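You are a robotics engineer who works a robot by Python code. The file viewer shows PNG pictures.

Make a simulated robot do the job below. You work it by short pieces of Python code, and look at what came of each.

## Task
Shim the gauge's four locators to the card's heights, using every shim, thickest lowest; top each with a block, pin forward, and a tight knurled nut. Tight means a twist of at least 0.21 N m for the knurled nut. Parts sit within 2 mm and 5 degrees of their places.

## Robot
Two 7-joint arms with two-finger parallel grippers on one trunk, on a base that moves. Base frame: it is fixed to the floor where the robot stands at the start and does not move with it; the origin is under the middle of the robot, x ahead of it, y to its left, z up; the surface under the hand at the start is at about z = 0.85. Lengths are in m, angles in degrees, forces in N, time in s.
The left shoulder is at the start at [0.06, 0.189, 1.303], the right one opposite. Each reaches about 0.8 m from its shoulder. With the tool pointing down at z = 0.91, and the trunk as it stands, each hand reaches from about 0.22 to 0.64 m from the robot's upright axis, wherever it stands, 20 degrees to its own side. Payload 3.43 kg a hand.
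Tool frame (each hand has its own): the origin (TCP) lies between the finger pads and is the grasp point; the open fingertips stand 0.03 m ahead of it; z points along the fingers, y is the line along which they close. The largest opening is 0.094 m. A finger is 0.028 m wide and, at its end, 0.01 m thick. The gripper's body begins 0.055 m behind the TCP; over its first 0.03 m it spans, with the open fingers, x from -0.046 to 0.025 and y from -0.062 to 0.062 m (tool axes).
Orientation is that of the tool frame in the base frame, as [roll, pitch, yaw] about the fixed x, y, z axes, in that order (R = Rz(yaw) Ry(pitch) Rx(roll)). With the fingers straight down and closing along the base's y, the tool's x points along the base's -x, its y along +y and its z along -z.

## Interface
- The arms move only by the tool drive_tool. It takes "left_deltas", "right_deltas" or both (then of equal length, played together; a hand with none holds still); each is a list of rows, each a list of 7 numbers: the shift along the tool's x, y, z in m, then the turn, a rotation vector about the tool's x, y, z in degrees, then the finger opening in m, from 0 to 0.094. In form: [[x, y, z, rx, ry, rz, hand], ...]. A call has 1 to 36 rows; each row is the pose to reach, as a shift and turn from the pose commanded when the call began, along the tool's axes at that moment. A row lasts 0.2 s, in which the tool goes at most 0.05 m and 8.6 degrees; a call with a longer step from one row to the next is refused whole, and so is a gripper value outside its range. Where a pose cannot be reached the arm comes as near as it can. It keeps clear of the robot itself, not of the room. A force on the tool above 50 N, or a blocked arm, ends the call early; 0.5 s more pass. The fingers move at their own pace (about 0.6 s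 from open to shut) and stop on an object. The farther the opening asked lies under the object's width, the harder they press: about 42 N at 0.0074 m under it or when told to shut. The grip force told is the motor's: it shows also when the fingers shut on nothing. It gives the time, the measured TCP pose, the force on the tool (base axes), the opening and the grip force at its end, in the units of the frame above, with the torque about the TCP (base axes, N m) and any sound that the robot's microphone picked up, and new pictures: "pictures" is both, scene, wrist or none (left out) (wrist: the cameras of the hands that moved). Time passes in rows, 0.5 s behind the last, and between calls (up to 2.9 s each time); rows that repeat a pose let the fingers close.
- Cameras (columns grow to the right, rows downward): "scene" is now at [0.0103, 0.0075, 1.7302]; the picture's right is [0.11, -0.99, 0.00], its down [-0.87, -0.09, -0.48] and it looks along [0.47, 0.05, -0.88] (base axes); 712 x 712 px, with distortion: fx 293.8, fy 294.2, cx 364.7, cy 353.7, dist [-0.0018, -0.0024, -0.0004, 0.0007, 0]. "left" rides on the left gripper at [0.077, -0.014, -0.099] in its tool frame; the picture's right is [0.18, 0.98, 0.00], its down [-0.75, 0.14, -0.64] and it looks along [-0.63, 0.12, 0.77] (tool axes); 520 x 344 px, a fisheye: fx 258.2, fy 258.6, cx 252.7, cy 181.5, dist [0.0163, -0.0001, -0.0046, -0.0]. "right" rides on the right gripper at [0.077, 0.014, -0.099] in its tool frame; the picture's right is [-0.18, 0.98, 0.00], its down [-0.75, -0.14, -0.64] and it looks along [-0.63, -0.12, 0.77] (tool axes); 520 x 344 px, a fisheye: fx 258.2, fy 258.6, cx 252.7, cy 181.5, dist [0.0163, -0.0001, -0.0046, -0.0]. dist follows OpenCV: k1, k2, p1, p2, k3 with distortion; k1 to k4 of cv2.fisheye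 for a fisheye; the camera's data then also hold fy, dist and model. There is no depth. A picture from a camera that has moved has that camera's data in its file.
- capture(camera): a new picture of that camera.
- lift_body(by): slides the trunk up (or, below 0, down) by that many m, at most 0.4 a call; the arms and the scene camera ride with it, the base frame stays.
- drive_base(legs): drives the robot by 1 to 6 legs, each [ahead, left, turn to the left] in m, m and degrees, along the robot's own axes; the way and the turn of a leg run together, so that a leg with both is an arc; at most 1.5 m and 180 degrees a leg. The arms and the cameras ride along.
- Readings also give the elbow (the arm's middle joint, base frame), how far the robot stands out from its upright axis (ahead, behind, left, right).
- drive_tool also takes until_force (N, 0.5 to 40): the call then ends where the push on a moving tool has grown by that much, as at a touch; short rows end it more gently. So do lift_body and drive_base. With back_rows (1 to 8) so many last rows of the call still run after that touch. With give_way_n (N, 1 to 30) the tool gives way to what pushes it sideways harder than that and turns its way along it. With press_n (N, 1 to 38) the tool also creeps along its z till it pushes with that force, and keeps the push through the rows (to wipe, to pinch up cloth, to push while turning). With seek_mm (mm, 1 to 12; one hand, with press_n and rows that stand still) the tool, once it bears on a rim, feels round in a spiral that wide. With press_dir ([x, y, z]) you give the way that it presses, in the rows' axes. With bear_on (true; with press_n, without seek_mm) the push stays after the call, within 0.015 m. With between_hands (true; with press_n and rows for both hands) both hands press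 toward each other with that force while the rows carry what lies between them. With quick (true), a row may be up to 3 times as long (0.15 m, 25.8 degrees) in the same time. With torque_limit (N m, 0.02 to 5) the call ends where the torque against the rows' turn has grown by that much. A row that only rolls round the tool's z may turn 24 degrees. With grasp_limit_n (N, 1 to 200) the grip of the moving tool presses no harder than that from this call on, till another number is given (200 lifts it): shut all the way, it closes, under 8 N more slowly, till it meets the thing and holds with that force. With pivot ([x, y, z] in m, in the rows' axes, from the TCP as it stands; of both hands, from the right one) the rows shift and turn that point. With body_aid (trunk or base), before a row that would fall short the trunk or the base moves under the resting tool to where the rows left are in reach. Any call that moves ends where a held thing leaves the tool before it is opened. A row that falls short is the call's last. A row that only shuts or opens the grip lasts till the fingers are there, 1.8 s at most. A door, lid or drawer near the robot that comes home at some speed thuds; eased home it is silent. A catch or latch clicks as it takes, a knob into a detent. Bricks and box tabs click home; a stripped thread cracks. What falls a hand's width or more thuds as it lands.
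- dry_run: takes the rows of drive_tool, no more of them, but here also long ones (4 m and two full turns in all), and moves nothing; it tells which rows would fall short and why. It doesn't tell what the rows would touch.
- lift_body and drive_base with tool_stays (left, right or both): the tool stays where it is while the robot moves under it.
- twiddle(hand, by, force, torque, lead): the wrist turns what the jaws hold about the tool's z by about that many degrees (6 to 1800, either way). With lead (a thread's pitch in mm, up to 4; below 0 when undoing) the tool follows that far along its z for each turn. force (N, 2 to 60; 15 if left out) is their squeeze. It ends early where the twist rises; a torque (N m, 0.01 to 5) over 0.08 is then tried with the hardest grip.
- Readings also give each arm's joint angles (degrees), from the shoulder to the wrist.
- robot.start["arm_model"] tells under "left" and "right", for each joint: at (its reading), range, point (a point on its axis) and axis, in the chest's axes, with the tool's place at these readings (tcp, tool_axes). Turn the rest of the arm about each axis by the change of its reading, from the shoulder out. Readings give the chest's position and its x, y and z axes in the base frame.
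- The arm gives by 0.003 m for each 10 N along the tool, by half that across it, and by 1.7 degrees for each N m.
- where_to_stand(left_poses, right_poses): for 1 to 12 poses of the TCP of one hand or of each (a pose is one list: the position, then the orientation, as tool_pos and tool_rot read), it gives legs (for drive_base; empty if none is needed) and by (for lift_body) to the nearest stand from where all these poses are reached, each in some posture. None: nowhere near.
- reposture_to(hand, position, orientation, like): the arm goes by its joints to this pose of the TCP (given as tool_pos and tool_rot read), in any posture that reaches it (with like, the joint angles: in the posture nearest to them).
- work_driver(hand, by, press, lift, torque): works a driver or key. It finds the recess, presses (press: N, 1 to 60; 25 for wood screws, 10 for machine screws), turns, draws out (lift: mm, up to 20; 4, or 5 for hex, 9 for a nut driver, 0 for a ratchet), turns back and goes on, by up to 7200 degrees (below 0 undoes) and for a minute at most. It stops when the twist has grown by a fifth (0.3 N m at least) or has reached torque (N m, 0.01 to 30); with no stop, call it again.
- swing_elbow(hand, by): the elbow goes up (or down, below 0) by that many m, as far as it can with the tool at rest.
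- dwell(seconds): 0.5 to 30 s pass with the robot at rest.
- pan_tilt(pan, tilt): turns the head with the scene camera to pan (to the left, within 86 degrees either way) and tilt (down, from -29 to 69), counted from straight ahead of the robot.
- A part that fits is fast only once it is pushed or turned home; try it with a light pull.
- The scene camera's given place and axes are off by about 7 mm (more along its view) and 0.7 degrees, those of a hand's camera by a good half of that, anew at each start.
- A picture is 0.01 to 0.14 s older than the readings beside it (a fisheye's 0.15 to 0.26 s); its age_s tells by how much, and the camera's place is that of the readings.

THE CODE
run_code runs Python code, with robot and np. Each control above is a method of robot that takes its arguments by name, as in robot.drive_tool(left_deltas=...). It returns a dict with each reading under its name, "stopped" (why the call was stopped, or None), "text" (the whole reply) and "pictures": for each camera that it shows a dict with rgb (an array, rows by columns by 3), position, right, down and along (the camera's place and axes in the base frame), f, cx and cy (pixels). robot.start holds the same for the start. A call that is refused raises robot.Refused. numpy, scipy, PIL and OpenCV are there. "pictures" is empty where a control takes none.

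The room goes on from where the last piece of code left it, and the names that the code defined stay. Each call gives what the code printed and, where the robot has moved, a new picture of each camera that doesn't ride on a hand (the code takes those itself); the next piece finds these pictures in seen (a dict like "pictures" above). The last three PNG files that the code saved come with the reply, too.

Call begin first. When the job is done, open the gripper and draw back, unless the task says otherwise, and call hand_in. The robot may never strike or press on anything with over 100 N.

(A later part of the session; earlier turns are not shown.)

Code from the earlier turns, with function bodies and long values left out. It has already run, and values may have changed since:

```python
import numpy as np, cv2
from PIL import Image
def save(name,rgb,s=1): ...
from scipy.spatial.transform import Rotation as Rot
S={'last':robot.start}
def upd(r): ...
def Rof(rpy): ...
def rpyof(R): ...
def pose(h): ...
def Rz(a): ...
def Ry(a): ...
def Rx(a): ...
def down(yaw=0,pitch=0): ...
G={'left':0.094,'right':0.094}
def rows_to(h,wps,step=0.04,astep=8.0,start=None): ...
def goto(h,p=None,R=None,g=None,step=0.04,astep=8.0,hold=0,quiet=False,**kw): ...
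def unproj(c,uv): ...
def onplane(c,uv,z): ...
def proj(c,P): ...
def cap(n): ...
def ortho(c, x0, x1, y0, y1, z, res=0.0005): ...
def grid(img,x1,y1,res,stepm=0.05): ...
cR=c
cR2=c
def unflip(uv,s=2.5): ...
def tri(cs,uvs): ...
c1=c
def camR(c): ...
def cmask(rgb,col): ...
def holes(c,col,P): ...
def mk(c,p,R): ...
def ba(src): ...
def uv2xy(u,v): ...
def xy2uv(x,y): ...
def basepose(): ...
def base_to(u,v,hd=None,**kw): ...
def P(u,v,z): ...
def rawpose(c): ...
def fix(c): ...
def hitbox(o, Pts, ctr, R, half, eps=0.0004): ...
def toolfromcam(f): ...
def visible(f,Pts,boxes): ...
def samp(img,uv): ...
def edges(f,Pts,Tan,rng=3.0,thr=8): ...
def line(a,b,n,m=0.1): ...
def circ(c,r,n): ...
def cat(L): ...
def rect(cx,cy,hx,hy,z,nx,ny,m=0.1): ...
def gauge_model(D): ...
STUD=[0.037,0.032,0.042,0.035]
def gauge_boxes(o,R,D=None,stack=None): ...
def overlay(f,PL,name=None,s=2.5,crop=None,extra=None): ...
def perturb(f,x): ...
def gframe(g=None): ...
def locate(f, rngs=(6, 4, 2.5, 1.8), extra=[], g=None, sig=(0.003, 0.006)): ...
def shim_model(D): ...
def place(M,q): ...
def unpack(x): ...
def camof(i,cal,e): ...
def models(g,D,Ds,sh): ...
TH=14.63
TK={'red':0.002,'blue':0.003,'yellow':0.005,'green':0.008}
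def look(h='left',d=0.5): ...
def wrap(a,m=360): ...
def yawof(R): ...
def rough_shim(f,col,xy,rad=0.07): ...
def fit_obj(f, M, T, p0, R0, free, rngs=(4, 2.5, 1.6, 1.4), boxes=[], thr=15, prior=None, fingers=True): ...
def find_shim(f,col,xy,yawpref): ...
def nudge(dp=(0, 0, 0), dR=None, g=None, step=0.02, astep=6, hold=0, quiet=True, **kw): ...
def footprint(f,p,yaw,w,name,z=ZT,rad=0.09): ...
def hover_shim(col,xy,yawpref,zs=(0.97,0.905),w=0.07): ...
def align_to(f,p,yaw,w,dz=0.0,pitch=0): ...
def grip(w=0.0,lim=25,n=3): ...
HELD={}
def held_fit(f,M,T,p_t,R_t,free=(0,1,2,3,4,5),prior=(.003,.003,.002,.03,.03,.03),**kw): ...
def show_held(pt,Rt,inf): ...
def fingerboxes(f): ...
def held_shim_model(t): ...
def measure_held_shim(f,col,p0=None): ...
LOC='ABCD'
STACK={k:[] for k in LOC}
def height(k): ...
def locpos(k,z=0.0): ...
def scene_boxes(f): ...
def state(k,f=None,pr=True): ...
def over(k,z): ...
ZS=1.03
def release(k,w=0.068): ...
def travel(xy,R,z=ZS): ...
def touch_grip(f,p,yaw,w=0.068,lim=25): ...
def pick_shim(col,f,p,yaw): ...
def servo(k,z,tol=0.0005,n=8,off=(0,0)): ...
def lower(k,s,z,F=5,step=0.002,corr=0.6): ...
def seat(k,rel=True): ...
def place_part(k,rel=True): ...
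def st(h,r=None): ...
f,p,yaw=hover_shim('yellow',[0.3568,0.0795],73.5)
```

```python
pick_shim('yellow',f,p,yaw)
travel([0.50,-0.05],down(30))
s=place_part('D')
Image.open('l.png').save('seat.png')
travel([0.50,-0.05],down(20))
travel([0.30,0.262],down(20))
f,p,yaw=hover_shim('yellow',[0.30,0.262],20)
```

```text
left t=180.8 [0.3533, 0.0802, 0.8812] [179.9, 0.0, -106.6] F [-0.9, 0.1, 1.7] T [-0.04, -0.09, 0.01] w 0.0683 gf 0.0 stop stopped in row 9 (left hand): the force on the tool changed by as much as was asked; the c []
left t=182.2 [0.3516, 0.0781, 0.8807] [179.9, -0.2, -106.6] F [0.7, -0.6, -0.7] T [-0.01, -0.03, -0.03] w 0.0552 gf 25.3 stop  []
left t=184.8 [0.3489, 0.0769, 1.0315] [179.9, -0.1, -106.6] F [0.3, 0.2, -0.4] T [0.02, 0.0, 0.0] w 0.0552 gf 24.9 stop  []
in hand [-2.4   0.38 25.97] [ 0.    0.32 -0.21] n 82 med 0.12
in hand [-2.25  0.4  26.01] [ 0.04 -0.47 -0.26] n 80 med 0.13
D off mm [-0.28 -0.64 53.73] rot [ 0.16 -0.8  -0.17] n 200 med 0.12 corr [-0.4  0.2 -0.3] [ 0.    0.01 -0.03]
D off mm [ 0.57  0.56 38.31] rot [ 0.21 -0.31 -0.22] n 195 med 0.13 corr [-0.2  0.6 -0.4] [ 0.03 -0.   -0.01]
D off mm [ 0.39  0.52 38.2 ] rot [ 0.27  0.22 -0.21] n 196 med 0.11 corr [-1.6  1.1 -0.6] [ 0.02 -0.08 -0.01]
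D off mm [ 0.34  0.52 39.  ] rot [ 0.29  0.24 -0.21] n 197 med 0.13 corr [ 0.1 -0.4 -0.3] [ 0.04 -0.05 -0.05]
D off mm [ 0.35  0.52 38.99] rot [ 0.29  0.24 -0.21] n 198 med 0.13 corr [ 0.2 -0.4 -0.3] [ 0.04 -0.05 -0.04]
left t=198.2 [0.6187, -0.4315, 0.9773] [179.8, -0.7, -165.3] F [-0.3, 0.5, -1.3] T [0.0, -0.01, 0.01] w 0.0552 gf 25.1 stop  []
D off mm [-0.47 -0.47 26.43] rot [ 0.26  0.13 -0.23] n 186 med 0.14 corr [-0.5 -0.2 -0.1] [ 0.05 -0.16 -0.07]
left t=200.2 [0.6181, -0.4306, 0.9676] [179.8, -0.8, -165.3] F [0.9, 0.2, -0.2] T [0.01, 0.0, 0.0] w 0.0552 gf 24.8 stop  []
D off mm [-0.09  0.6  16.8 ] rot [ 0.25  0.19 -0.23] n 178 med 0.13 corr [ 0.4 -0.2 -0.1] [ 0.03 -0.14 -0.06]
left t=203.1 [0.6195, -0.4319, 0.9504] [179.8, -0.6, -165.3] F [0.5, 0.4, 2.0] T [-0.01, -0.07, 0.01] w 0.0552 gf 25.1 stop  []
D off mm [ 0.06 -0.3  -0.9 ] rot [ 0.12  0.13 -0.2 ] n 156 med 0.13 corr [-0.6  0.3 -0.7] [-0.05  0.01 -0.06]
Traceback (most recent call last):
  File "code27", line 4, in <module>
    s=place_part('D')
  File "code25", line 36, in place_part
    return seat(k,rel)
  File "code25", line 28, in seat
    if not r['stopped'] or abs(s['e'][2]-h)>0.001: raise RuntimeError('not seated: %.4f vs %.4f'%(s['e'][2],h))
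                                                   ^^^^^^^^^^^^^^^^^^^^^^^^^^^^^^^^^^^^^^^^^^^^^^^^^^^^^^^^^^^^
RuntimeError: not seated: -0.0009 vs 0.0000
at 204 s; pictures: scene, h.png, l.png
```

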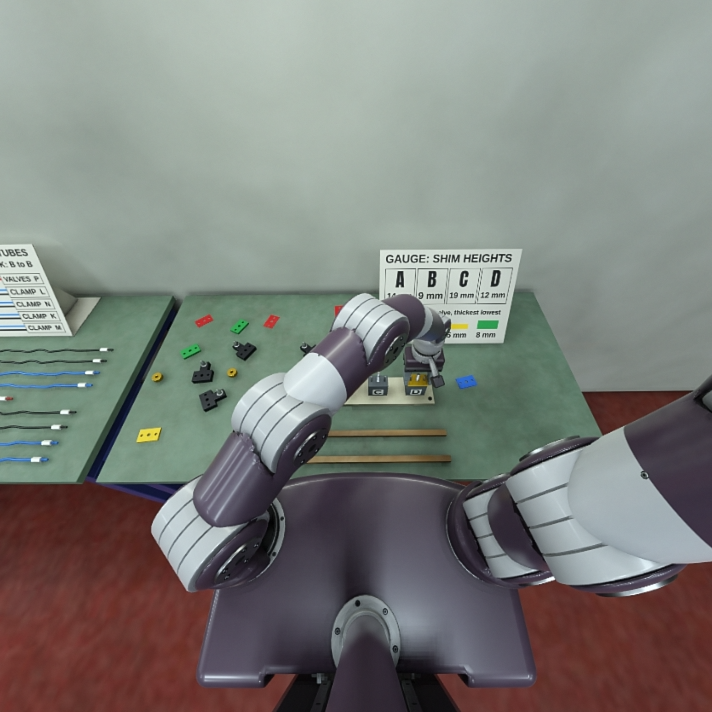

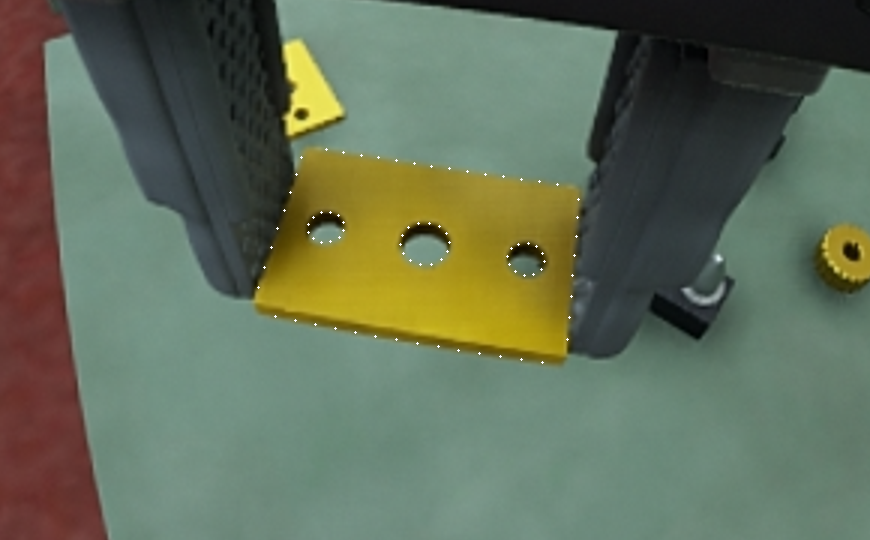

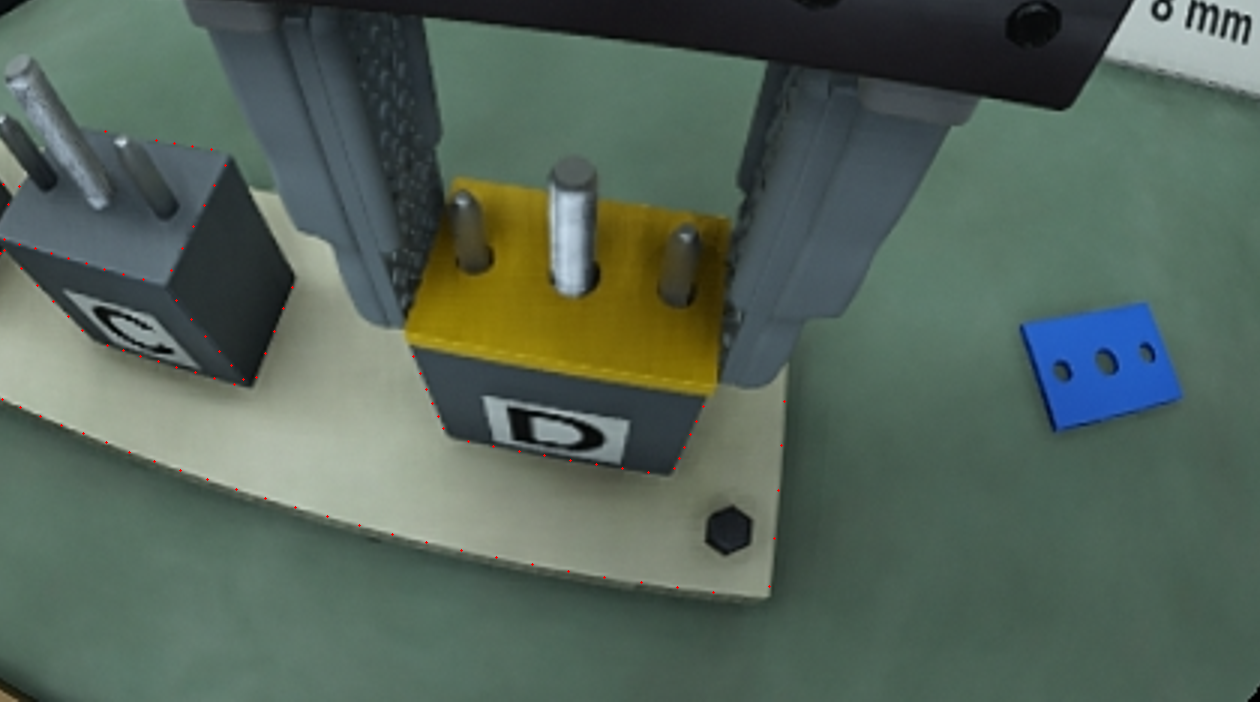

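```python
def seat(k,rel=True):
    i=LOC.index(k); h=height(k)
    s=servo(k,STUD[i]+0.003)
    if not s['ok']: raise RuntimeError('servo')
    zs=[z for z in (0.027,0.017) if z>h+0.002]+[h-0.0045]
    for z in zs:
        s,r=lower(k,s,z)
        if r['stopped']: break
    overlay(s['f'],[(s['inf']['Mv'],'red')],'seat.png',2.4,(80,110,500,344))
    if not(-0.0016<s['e'][2]-h<0.0008): raise RuntimeError('not seated: %.4f vs %.4f'%(s['e'][2],h))
    if rel: release(k)
    return s
release('D')
travel([0.50,-0.05],down(20))
travel([0.30,0.262],down(20))
f,p,yaw=hover_shim('yellow',[0.30,0.262],20)
```

```text
left t=206.7 [0.6184, -0.4326, 1.031] [179.8, -0.6, -165.3] F [-0.4, 0.4, 0.3] T [0.02, 0.02, 0.02] w 0.0682 gf 0.0 stop  []
yellow at [0.3056 0.2612 0.8562] 21.36 n 82 med 0.09 rel [   3.5    1.8 -114.8] 1.33
yellow at [0.3057 0.2605 0.8553] 21.1 n 82 med 0.09 rel [  1.6  -0.3 -50.3] -0.18
at 216 s; pictures: scene, fp.png, l.png
```

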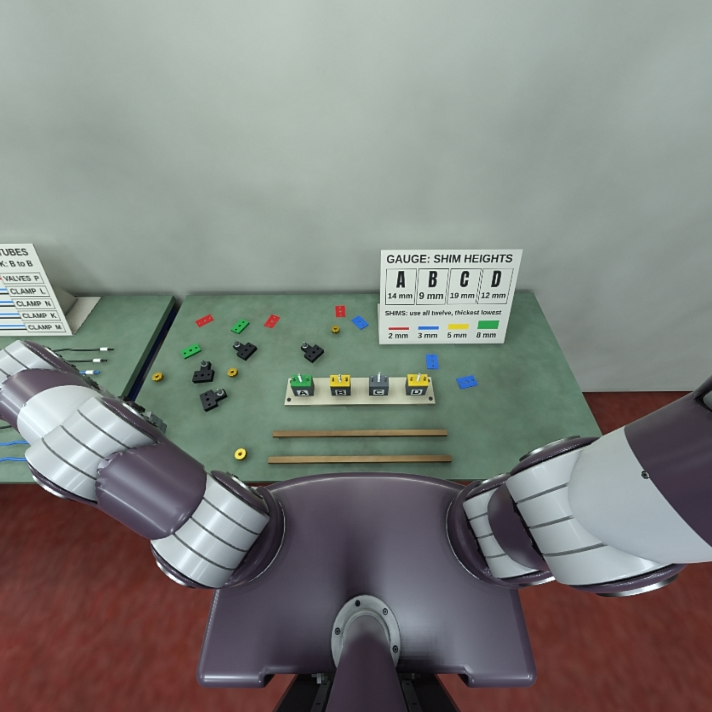

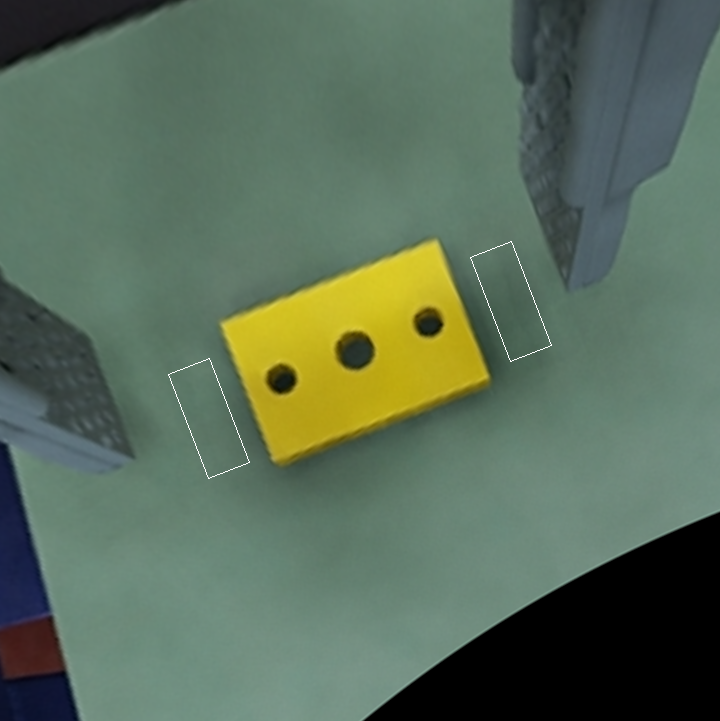

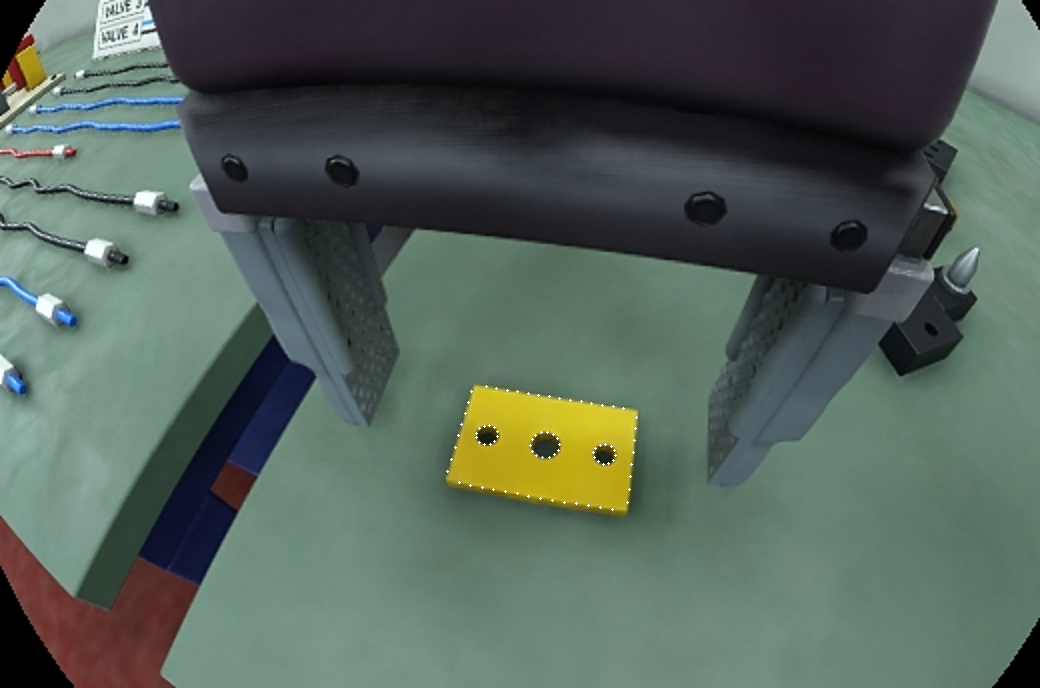

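```python
def touch_grip(f,p,yaw,w=0.068,lim=25):
    align_to(f,p,yaw,w,dz=0.886-toolfromcam(f)[0][2])
    r=nudge([0,0,-0.012],step=0.001,until_force=2.5)
    z=pose('left')[0][2]
    if not r['stopped'] or abs(z-0.8800)>0.002: raise RuntimeError('touch at %.4f'%z)
    r=grip(lim=lim)
    if abs(r['left_gripper_width']-0.055)>0.0025: raise RuntimeError('bad grip')
pick_shim('yellow',f,p,yaw)
travel([0.50,-0.05],down(20))
s=place_part('D'); print(STACK)
```

```text
left t=219.5 [0.3083, 0.2591, 0.881] [-179.9, 0.0, -159.0] F [-0.4, 0.4, -0.2] T [0.04, -0.06, 0.02] w 0.0677 gf 0.1 stop stopped in row 9 (left hand): the force on the tool changed by as much as was asked; the c []
left t=220.7 [0.308, 0.2588, 0.8811] [-179.9, 0.0, -159.0] F [-0.2, -0.5, 0.7] T [0.02, 0.01, 0.01] w 0.0553 gf 23.3 stop  []
left t=223.4 [0.3052, 0.2601, 1.0317] [-179.8, 0.0, -159.1] F [-0.5, -0.7, -0.3] T [-0.01, -0.04, 0.02] w 0.0553 gf 22.3 stop  []
in hand [ 0.5   0.45 26.02] [ 0.05 -0.03 -0.22] n 82 med 0.14
in hand [ 0.5   0.45 26.06] [ 0.01 -0.13 -0.18] n 79 med 0.17
D off mm [ 0.95 -0.5  55.21] rot [-0.21  0.07 -0.35] n 200 med 0.15 corr [-0.3  0.6 -0.1] [ 0.04  0.04 -0.05]
D off mm [-1.49  0.04 38.53] rot [-0.18 -0.36  0.14] n 185 med 0.14 corr [-0.2  0.1 -0.1] [ 0.   -0.01 -0.03]
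D off mm [-0.66  0.27 38.13] rot [-0.14  0.17  0.14] n 185 med 0.13 corr [-0.7 -0.1 -0.3] [ 0.07 -0.01 -0.06]
D off mm [ 0.2   0.28 37.95] rot [-0.15  0.16  0.14] n 183 med 0.13 corr [-1.2  0.6  0.1] [ 0.04  0.01 -0.02]
left t=237.1 [0.6207, -0.4316, 0.9782] [-179.8, -0.3, -165.0] F [-0.4, 0.7, -1.1] T [0.03, -0.01, -0.02] w 0.0553 gf 22.6 stop  []
D off mm [-0.46 -0.59 27.14] rot [-0.14  0.14  0.14] n 175 med 0.13 corr [-0.6 -0.2 -1. ] [ 0.02 -0.02 -0.02]
left t=239.5 [0.622, -0.4307, 0.9701] [179.9, -0.2, -165.0] F [-0.8, 3.3, -0.2] T [0.09, 0.01, -0.06] w 0.0553 gf 21.8 stop stopped in row 6 (left hand): the force on the tool changed by as much as was asked; the c []
D off mm [-0.25 -0.54 19.54] rot [0.08 0.11 0.14] n 171 med 0.13 corr [-1.   0.2  0.2] [-0.05 -0.01 -0.08]
Traceback (most recent call last):
  File "code29", line 11, in <module>
    s=place_part('D'); print(STACK)
  File "code25", line 36, in place_part
    return seat(k,rel)
  File "code28", line 11, in seat
    if not(-0.0016<s['e'][2]-h<0.0008): raise RuntimeError('not seated: %.4f vs %.4f'%(s['e'][2],h))
                                        ^^^^^^^^^^^^^^^^^^^^^^^^^^^^^^^^^^^^^^^^^^^^^^^^^^^^^^^^^^^^
RuntimeError: not seated: 0.0195 vs 0.0050
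at 240 s; pictures: scene, h.png, seat.png
```

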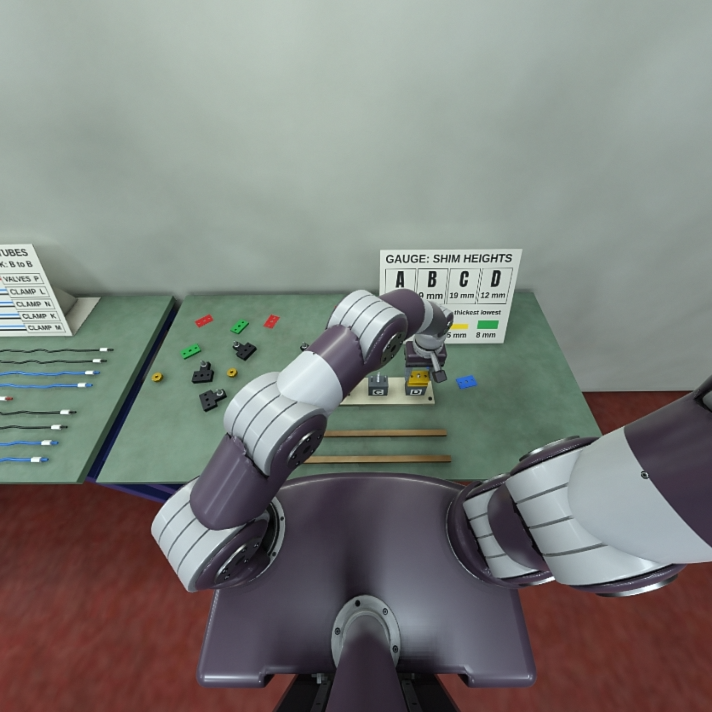

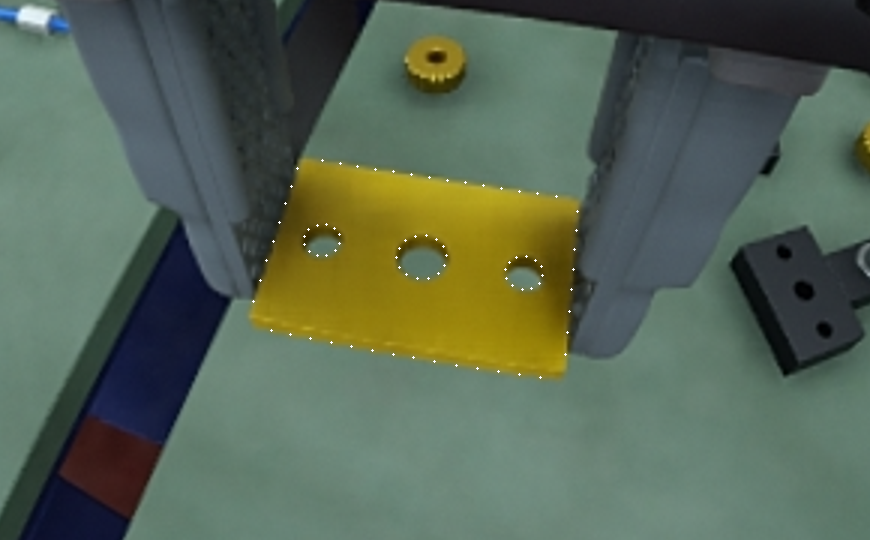

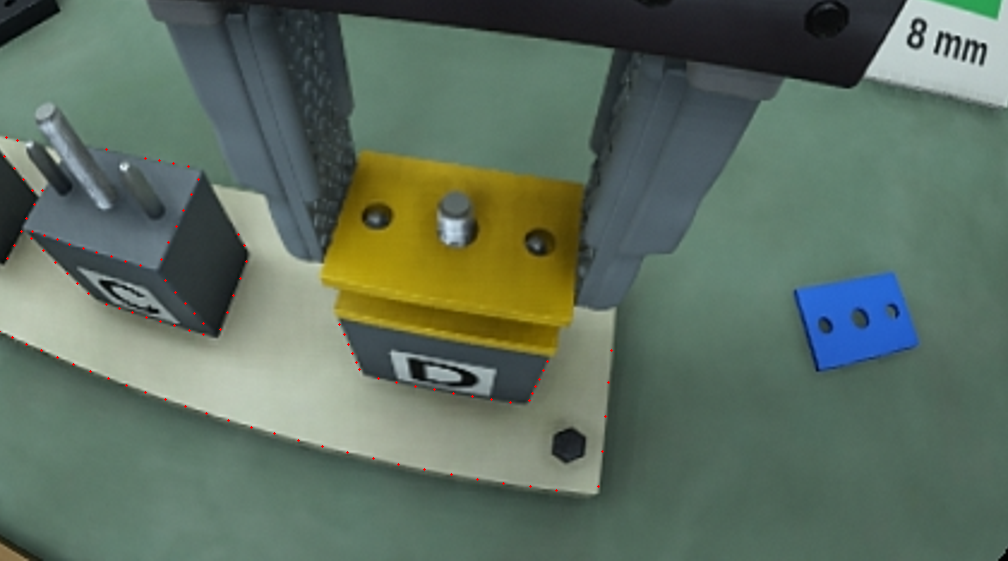

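```python
def descend(k,s):
    h=height(k); o,R=gframe(); stops=0
    while True:
        z=s['e'][2]
        if z-h<0.0008 : break
        tz=[q for q in (0.027,0.017) if h+0.002<q<z-0.003]+[h-0.0045]
        Fm=np.array(S['last']['left_mean force']); d=np.array([0,0,tz[0]])-s['e']; d[:2]*=0.5; d=R@d
        if np.linalg.norm(Fm[:2])>1.2: d[:2]=Fm[:2]*0.00018
        if np.linalg.norm(d[:2])>0.0002 and stops: nudge([d[0],d[1],0],hold=1); d[:2]=0
        r=nudge(d,step=0.002,until_force=5); s=state(k); print('   F',S['last']['left_mean force'])
        if r['stopped']:
            stops+=1
            if s['e'][2]-h>=0.0008 and stops>3: break
        elif tz[0]<h: break
    overlay(s['f'],[(s['inf']['Mv'],'red')],'seat.png',2.4,(80,110,500,344))
    if not(-0.0016<s['e'][2]-h<0.0008): raise RuntimeError('not seated: %.4f vs %.4f'%(s['e'][2],h))
    return s
def seat(k,rel=True):
    s=servo(k,STUD[LOC.index(k)]+0.003)
    if not s['ok']: raise RuntimeError('servo')
    s=descend(k,s)
    if rel: release(k)
    return s
s=descend('D',state('D')); release('D'); print(STACK)
```

```text
D off mm [-0.27 -0.56 19.56] rot [0.08 0.1  0.15] n 168 med 0.13 corr [-1.   0.2  0.3] [-0.04 -0.01 -0.08]
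left t=243.2 [0.6225, -0.4309, 0.9546] [-179.9, -0.4, -165.0] F [0.0, 0.3, 0.5] T [0.0, -0.03, -0.03] w 0.0553 gf 22.7 stop stopped in row 10 (left hand): the force on the tool changed by as much as was asked; the  []
D off mm [-0.06 -0.35  4.19] rot [-0.12  0.18  0.12] n 156 med 0.13 corr [-1.   0.3  0.3] [-0.04 -0.06 -0.1 ]
   F [0.2, -0.09, 0.44]
left t=247.1 [0.6224, -0.4326, 1.0311] [-179.9, -0.4, -165.0] F [0.2, 0.7, 0.6] T [-0.06, 0.02, 0.01] w 0.0682 gf 0.0 stop  []
{'A': ['green'], 'B': ['yellow'], 'C': [], 'D': ['yellow', 'yellow']}
at 247 s; pictures: scene, seat.png
```

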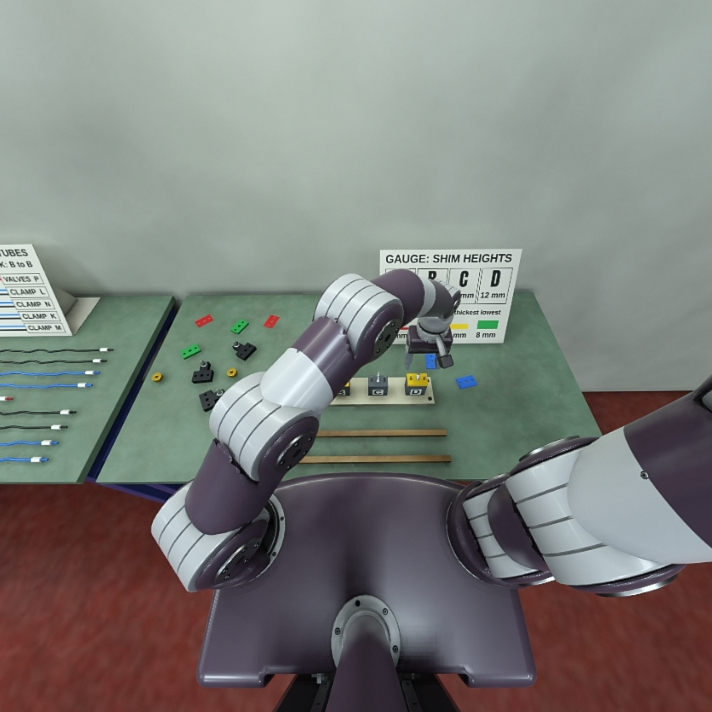

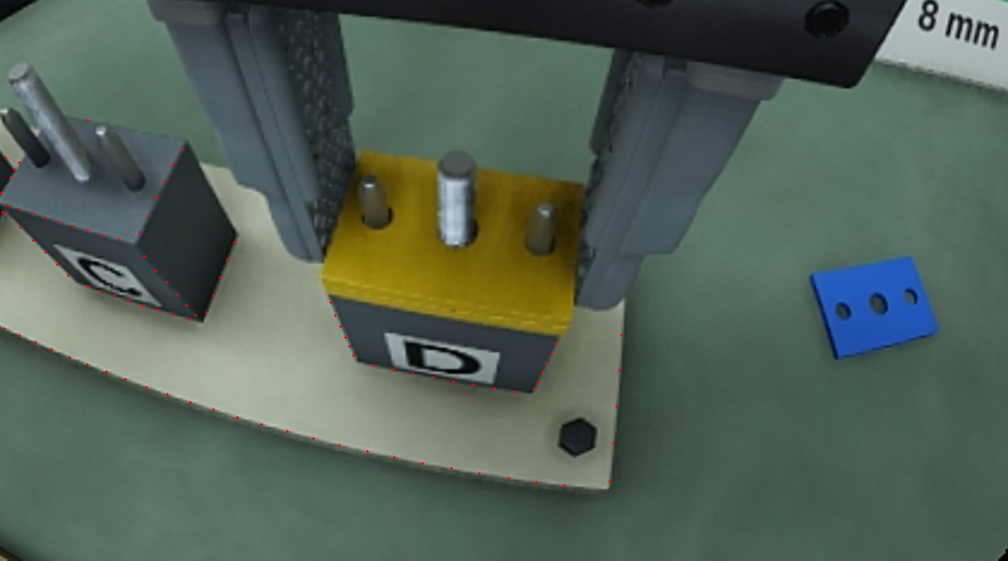

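```python
for z in (0.1,0.15,0.2,0.25,0.3,0.35,0.4):
    a=[xy2uv(*q[:2]).round(3) for q in onplane(c1,unflip([(265,703),(308,722)]),z)]
    b=[xy2uv(*q[:2]).round(3) for q in onplane(cR,unflip([(705,355),(850,565),(1050,845)]),z)]
    d=[xy2uv(*q[:2]).round(3) for q in onplane(cR2,unflip([(700,693),(860,858)]),z)]
    print(z,[list(k) for k in a],[k.tolist() for k in b],[k.tolist() for k in d])
travel(P(0.42,-0.3,0),down(TH),1.06)
goto('right',P(0.12,-0.98,1.0),down(TH+55,0))
c=cap('right'); save('r.png',c['rgb'][::-1,::-1],2.5); cR3=c
```

```text
0.1 [[np.float64(0.446), np.float64(0.807)], [np.float64(0.445), np.float64(0.717)]] [[0.494, 0.365], [0.494, -0.251], [0.524, -0.909]] [[0.524, 0.358], [0.472, -0.188]]
0.15 [[np.float64(0.443), np.float64(0.772)], [np.float64(0.442), np.float64(0.686)]] [[0.47, 0.321], [0.469, -0.267], [0.498, -0.895]] [[0.495, 0.31], [0.446, -0.208]]
0.2 [[np.float64(0.441), np.float64(0.737)], [np.float64(0.44), np.float64(0.656)]] [[0.445, 0.278], [0.445, -0.282], [0.472, -0.88]] [[0.466, 0.262], [0.42, -0.229]]
0.25 [[np.float64(0.438), np.float64(0.702)], [np.float64(0.437), np.float64(0.626)]] [[0.421, 0.235], [0.42, -0.297], [0.446, -0.865]] [[0.438, 0.214], [0.394, -0.249]]
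0.3 [[np.float64(0.436), np.float64(0.667)], [np.float64(0.435), np.float64(0.596)]] [[0.396, 0.192], [0.396, -0.312], [0.42, -0.851]] [[0.409, 0.166], [0.368, -0.27]]
0.35 [[np.float64(0.433), np.float64(0.632)], [np.float64(0.433), np.float64(0.565)]] [[0.371, 0.148], [0.371, -0.327], [0.394, -0.836]] [[0.38, 0.118], [0.342, -0.29]]
0.4 [[np.float64(0.431), np.float64(0.597)], [np.float64(0.43), np.float64(0.535)]] [[0.347, 0.105], [0.346, -0.343], [0.368, -0.821]] [[0.352, 0.07], [0.316, -0.311]]
right t=253.8 [0.3646, -0.9183, 0.9993] [-179.7, 0.1, -110.5] F [0.3, -0.3, 0.8] T [0.02, 0.01, 0.02] w 0.0941 gf 0.0 stop  []
at 254 s; pictures: scene, r.png
```

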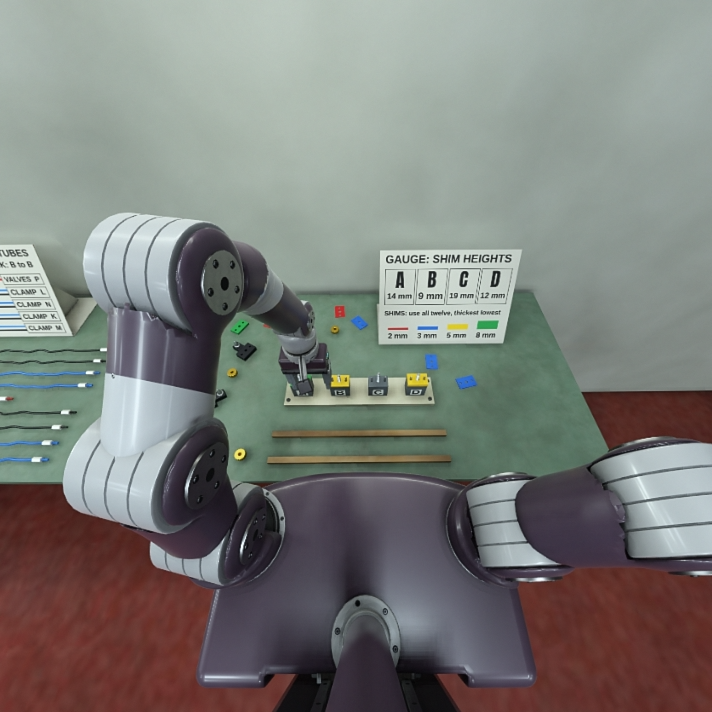

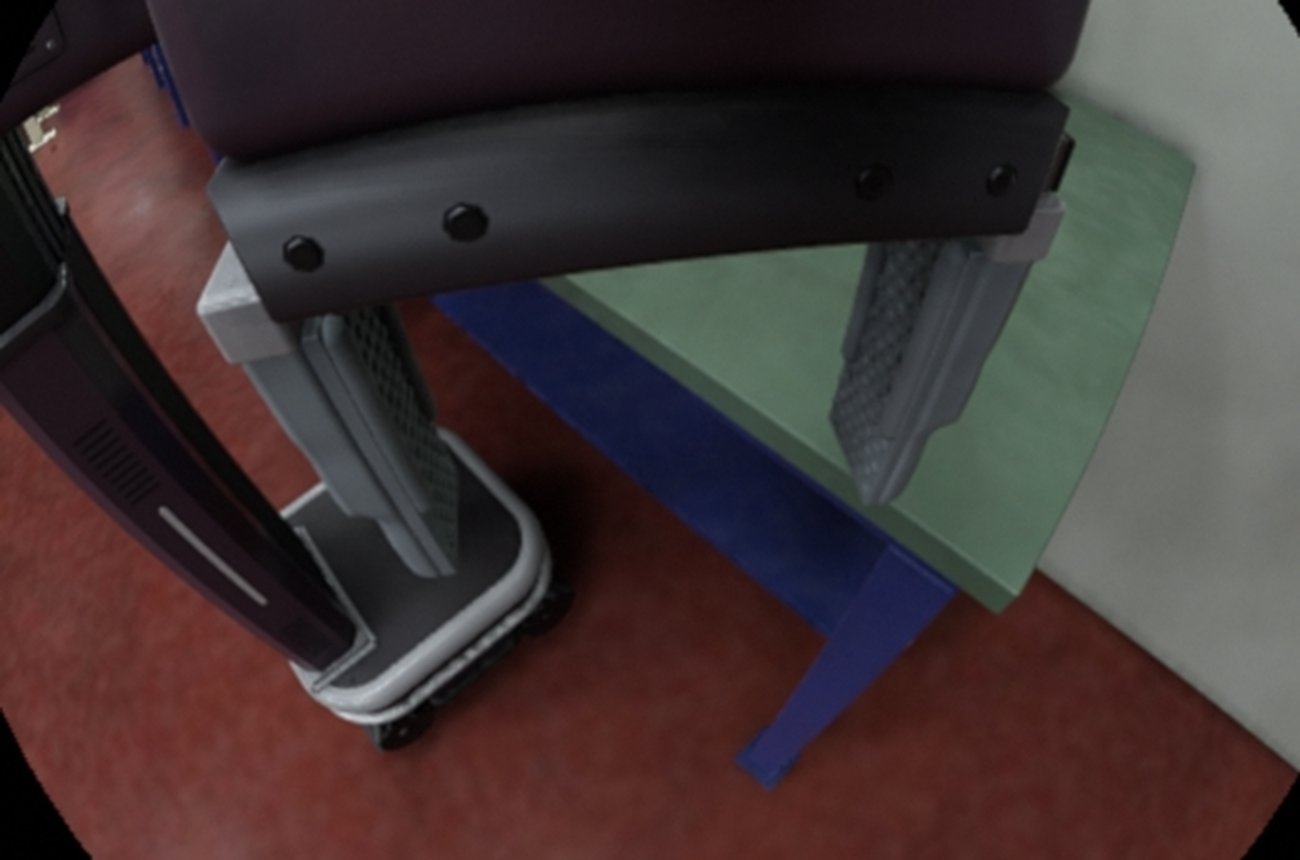

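```python
print([xy2uv(*q[:2]).round(3) for q in onplane(cR3,unflip([(435,298),(600,450),(825,638)]),0.2)], [xy2uv(*q[:2]).round(3) for q in onplane(cR3,unflip([(737,762),(770,790)]),0.0)])
goto('right',P(0.08,-0.88,1.2),down(TH-20))
base_to(0.06,-0.18)
base_to(0.17,-0.18)
r=upd(robot.lift_body(by=-0.03)); print(r['chest position'],r['stands out'])
travel([0.59,0.315],down(50))
f,p,yaw=hover_shim('green',[0.59,0.315],50)
```

```text
[array([0.466, 0.079]), array([ 0.452, -0.498]), array([ 0.449, -0.987])] [array([ 0.261, -1.006]), array([ 0.262, -1.079])]
right t=256.4 [0.3, -0.8326, 1.2022] [179.9, -0.3, 174.9] F [0.4, 0.1, -0.2] T [0.05, 0.0, 0.01] w 0.0941 gf 0.1 stop  []
base [ 0.1049 -0.1656 14.1   ] uv [ 0.06  -0.187] stop None
base [ 0.2091 -0.1291 13.7   ] uv [ 0.17  -0.178] stop None
[0.21, -0.1319, 1.1973] [0.42, 0.241, 0.265, 0.521]
green at [0.5877 0.3144 0.8577] 51.52 n 82 med 0.07 rel [  -3.3   -1.7 -112. ] 1.69
green at [0.5874 0.3134 0.8574] 51.69 n 76 med 0.12 rel [  0.8   1.2 -46.5] -0.04
at 266 s; pictures: scene, fp.png, l.png
```

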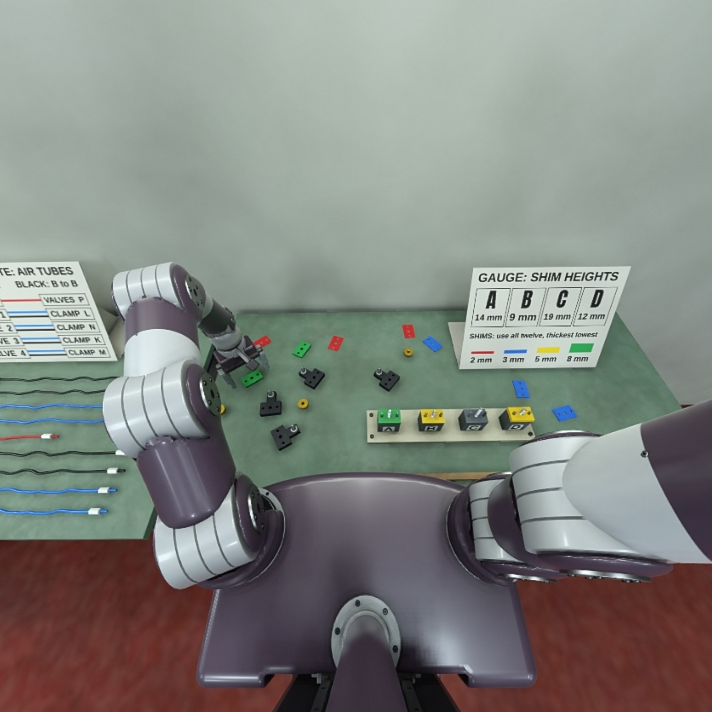

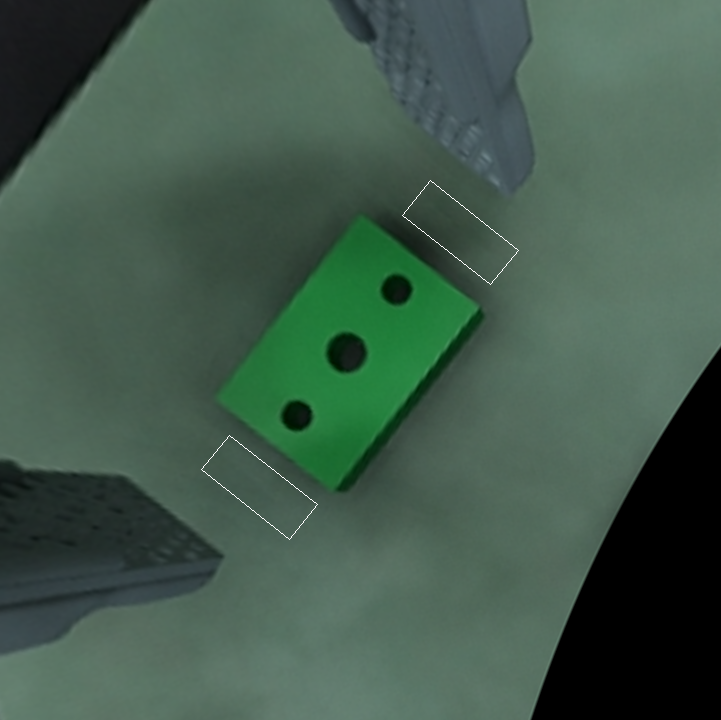

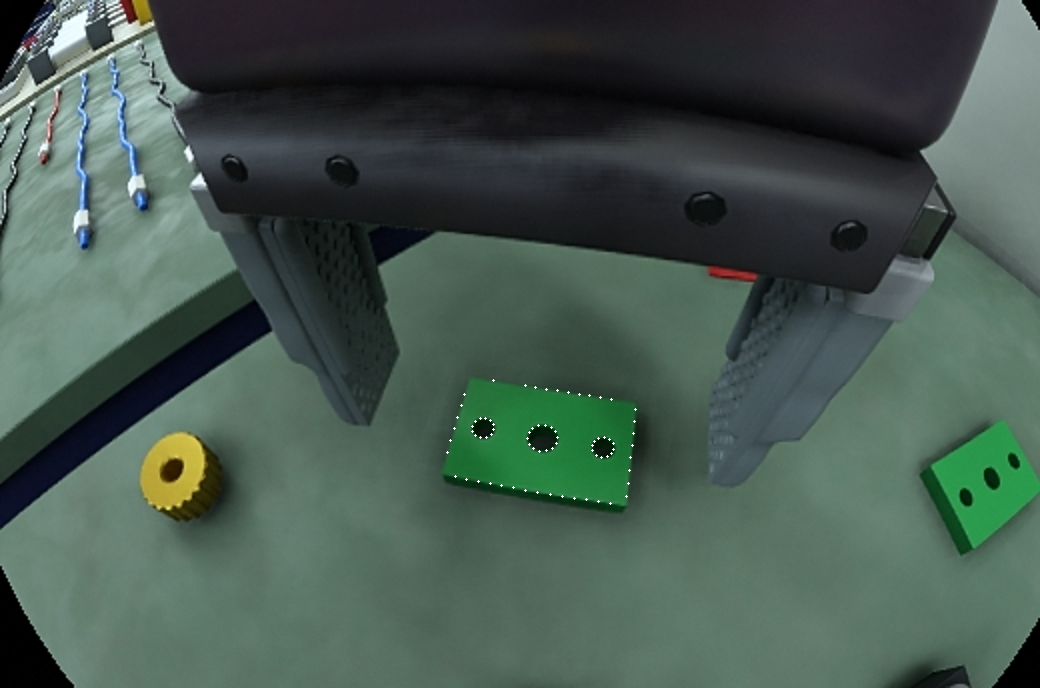

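```python
def dry(wps):
    rows=rows_to('left',[(p,R,G['left']) for p,R in wps],step=0.1,astep=25)
    r=robot.dry_run(left_deltas=rows); print('dry:',r['text'][:400]); return r
pick_shim('green',f,p,yaw)
travel(P(0.55,-0.15,0),down(TH))
r=dry([over('C',0.08),over('C',0.0)]); print({k:v for k,v in r.items() if k!='text'})
```

```text
left t=269.9 [0.587, 0.3139, 0.8808] [179.8, 0.1, -128.3] F [-0.3, -0.2, -0.3] T [0.01, 0.0, 0.04] w 0.0678 gf 0.0 stop stopped in row 10 (left hand): the force on the tool changed by as much as was asked; the  []
left t=271.0 [0.587, 0.3138, 0.8808] [179.8, 0.1, -128.3] F [0.3, 0.0, 0.0] T [0.02, 0.02, 0.04] w 0.0554 gf 22.5 stop  []
left t=273.6 [0.5857, 0.312, 1.0305] [179.8, 0.1, -128.3] F [-0.2, 0.1, -1.7] T [0.03, 0.02, 0.03] w 0.0554 gf 22.3 stop  []
in hand [-0.45  0.34 22.47] [-0.01 -0.36 -0.15] n 90 med 0.21
dry: left hand would fall short: row 4 (row 4: joint 6 at its end (1 is at the shoulder); short by 0.026 m and 0.0 degrees; another posture of the arm reaches the last pose; with body_aid the robot looks for a place from which the rows are in reach)
{'stopped': None, 'left hand would fall short': 'row 4 (row 4: joint 6 at its end (1 is at the shoulder); short by 0.026 m and 0.0 degrees; another posture of the arm reaches the last pose; with body_aid the robot looks for a place from which the rows are in reach)', 'pictures': {}}
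at 276 s; pictures: scene, h.png
```

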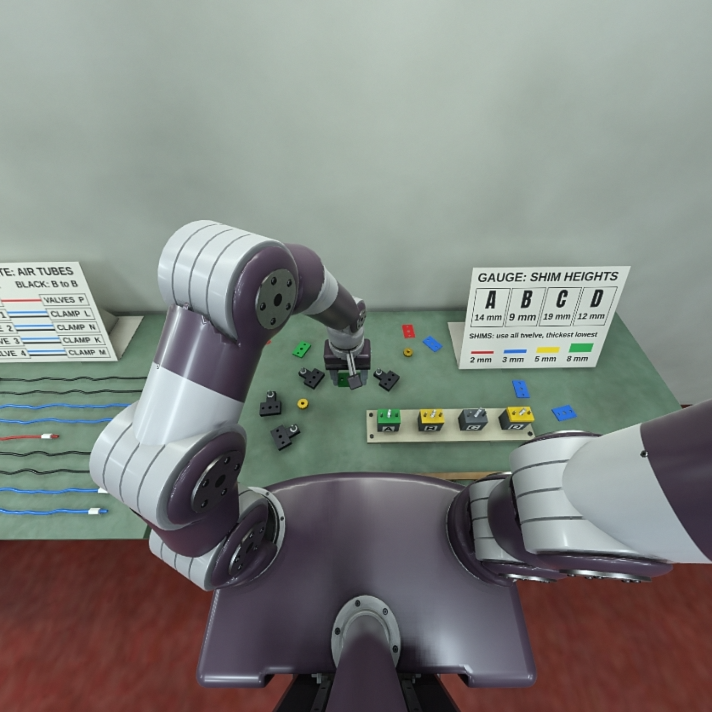

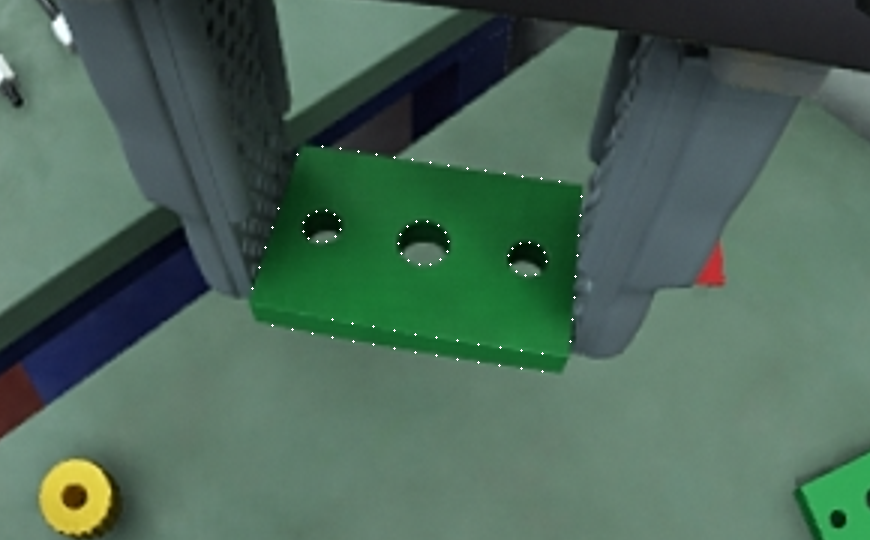

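```python
def station(u,v,rel,z=None):
    b=basepose(); u0,v0=xy2uv(*b[:2])
    if abs(wrap(TH+rel-b[2]))>3:
        if u0>0.075: base_to(0.06,v0,b[2])
        if abs(v-v0)>0.02: base_to(min(u0,0.06),v,b[2])
        b=basepose(); upd(robot.drive_base(legs=[[0,0,float(wrap(TH+rel-b[2]))]]))
    base_to(u,v,basepose()[2])
    if z is not None:
        dz=z-S['last']['chest position'][2]
        if abs(dz)>0.01: upd(robot.lift_body(by=float(dz)))
    r=S['last']; c=np.array(r['chest position']); A=np.array(r['chest axes']); sh=c+0.0588*A[0]+0.189*A[1]
    print('shoulder',xy2uv(*sh[:2]).round(3),sh[2].round(3),'heading',basepose()[2]-TH,r['stopped'])
upd(robot.lift_body(by=0.06))
station(0.10,-0.20,-45,1.26)
dry([over('C',0.08),over('C',0.0)])
s=place_part('C')
```

```text
base [ 0.1055 -0.1582 13.9   ] uv [ 0.062 -0.18 ] stop None
base [ 0.1066 -0.1782 14.    ] uv [ 0.058 -0.199] stop None
base [  0.1513  -0.1707 -31.2   ] uv [ 0.103 -0.203] stop None
shoulder [ 0.28  -0.114] 1.256 heading -45.83 None
dry: every row is in reach
in hand [-0.55  0.41 22.51] [-0.    0.46  0.02] n 78 med 0.17
C off mm [-0.62  1.64 63.34] rot [0.06 0.94 0.12] n 192 med 0.14 corr [ 0.7  0.7 -0.5] [ 0.05  0.03 -0.05]
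C off mm [-1.44  0.77 43.77] rot [ 0.02 -0.37  0.05] n 181 med 0.13 corr [ 0.1  0.1 -0.1] [-0.01 -0.02  0.02]
C off mm [ 0.2  -0.37 44.79] rot [0.1  0.34 0.06] n 186 med 0.15 corr [0.1 0.3 0.5] [ 0.05 -0.03 -0.07]
C off mm [ 0.74  1.17 28.03] rot [0.05 0.07 0.05] n 180 med 0.14 corr [-1.5 -0.4 -0.5] [ 0.07 -0.31 -0.11]
   F [-0.16, -0.7, -1.35]
C off mm [ 0.46 -0.37 17.42] rot [0.12 0.11 0.09] n 177 med 0.11 corr [-0.4  0.2  0.6] [ 0.09 -0.28 -0.08]
   F [-2.0, -0.59, -0.92]
left t=298.1 [0.5938, -0.3243, 0.9498] [179.8, 0.0, -165.3] F [-0.8, -0.7, -0.8] T [-0.03, 0.06, -0.02] w 0.0554 gf 22.3 stop stopped in row 11 (left hand): the force on the tool changed by as much as was asked; the  []
C off mm [0.71 0.17 0.01] rot [0.11 0.3  0.07] n 163 med 0.13 corr [-0.8  0.   0.1] [ 0.01 -0.08 -0.05]
   F [-0.71, -0.47, -0.86]
left t=301.9 [0.5937, -0.323, 1.0313] [179.9, 0.2, -165.3] F [-0.6, 0.3, 0.0] T [0.02, 0.02, -0.02] w 0.0686 gf 0.0 stop  []
at 302 s; pictures: scene, seat.png
```

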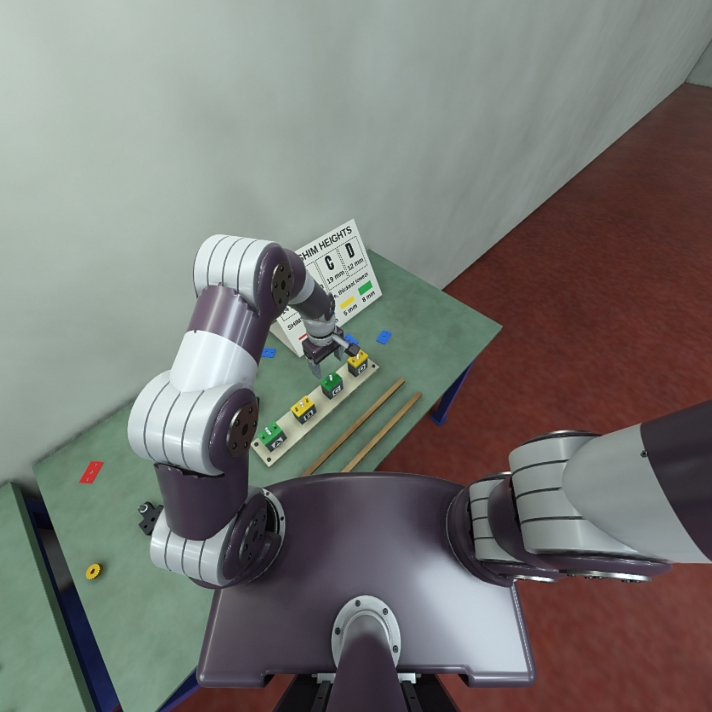

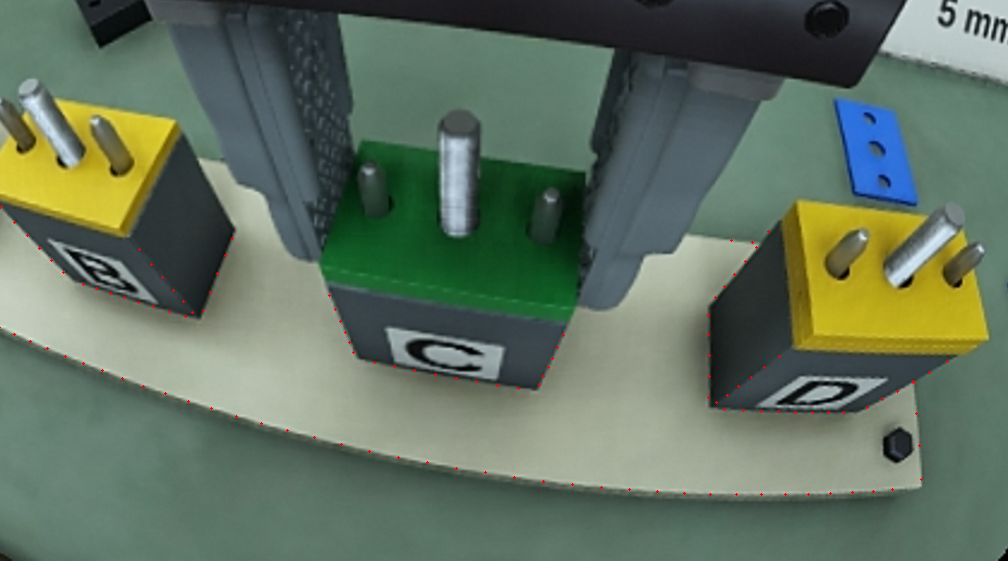

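```python
travel(P(0.62,-0.2,0),down(40),1.02)
dry([(np.r_[0.728,0.208,1.0],down(80)),(np.r_[0.728,0.208,0.877],down(80))])
travel([0.728,0.208],down(80),1.0)
f,p,yaw=hover_shim('green',[0.728,0.208],80)
print(S['last']['left_joint angles'])
```

```text
dry: every row is in reach
green at [0.7246 0.2072 0.857 ] 77.06 n 82 med 0.08 rel [  -3.1    0.4 -111.4] -2.76
green at [0.725  0.2072 0.8583] 76.99 n 70 med 0.16 rel [  1.4  -0.3 -46.9] -0.3
[61.4, 64.3, 19.0, 61.0, -0.1, 35.5, 47.2]
at 310 s; pictures: scene, fp.png, l.png
```

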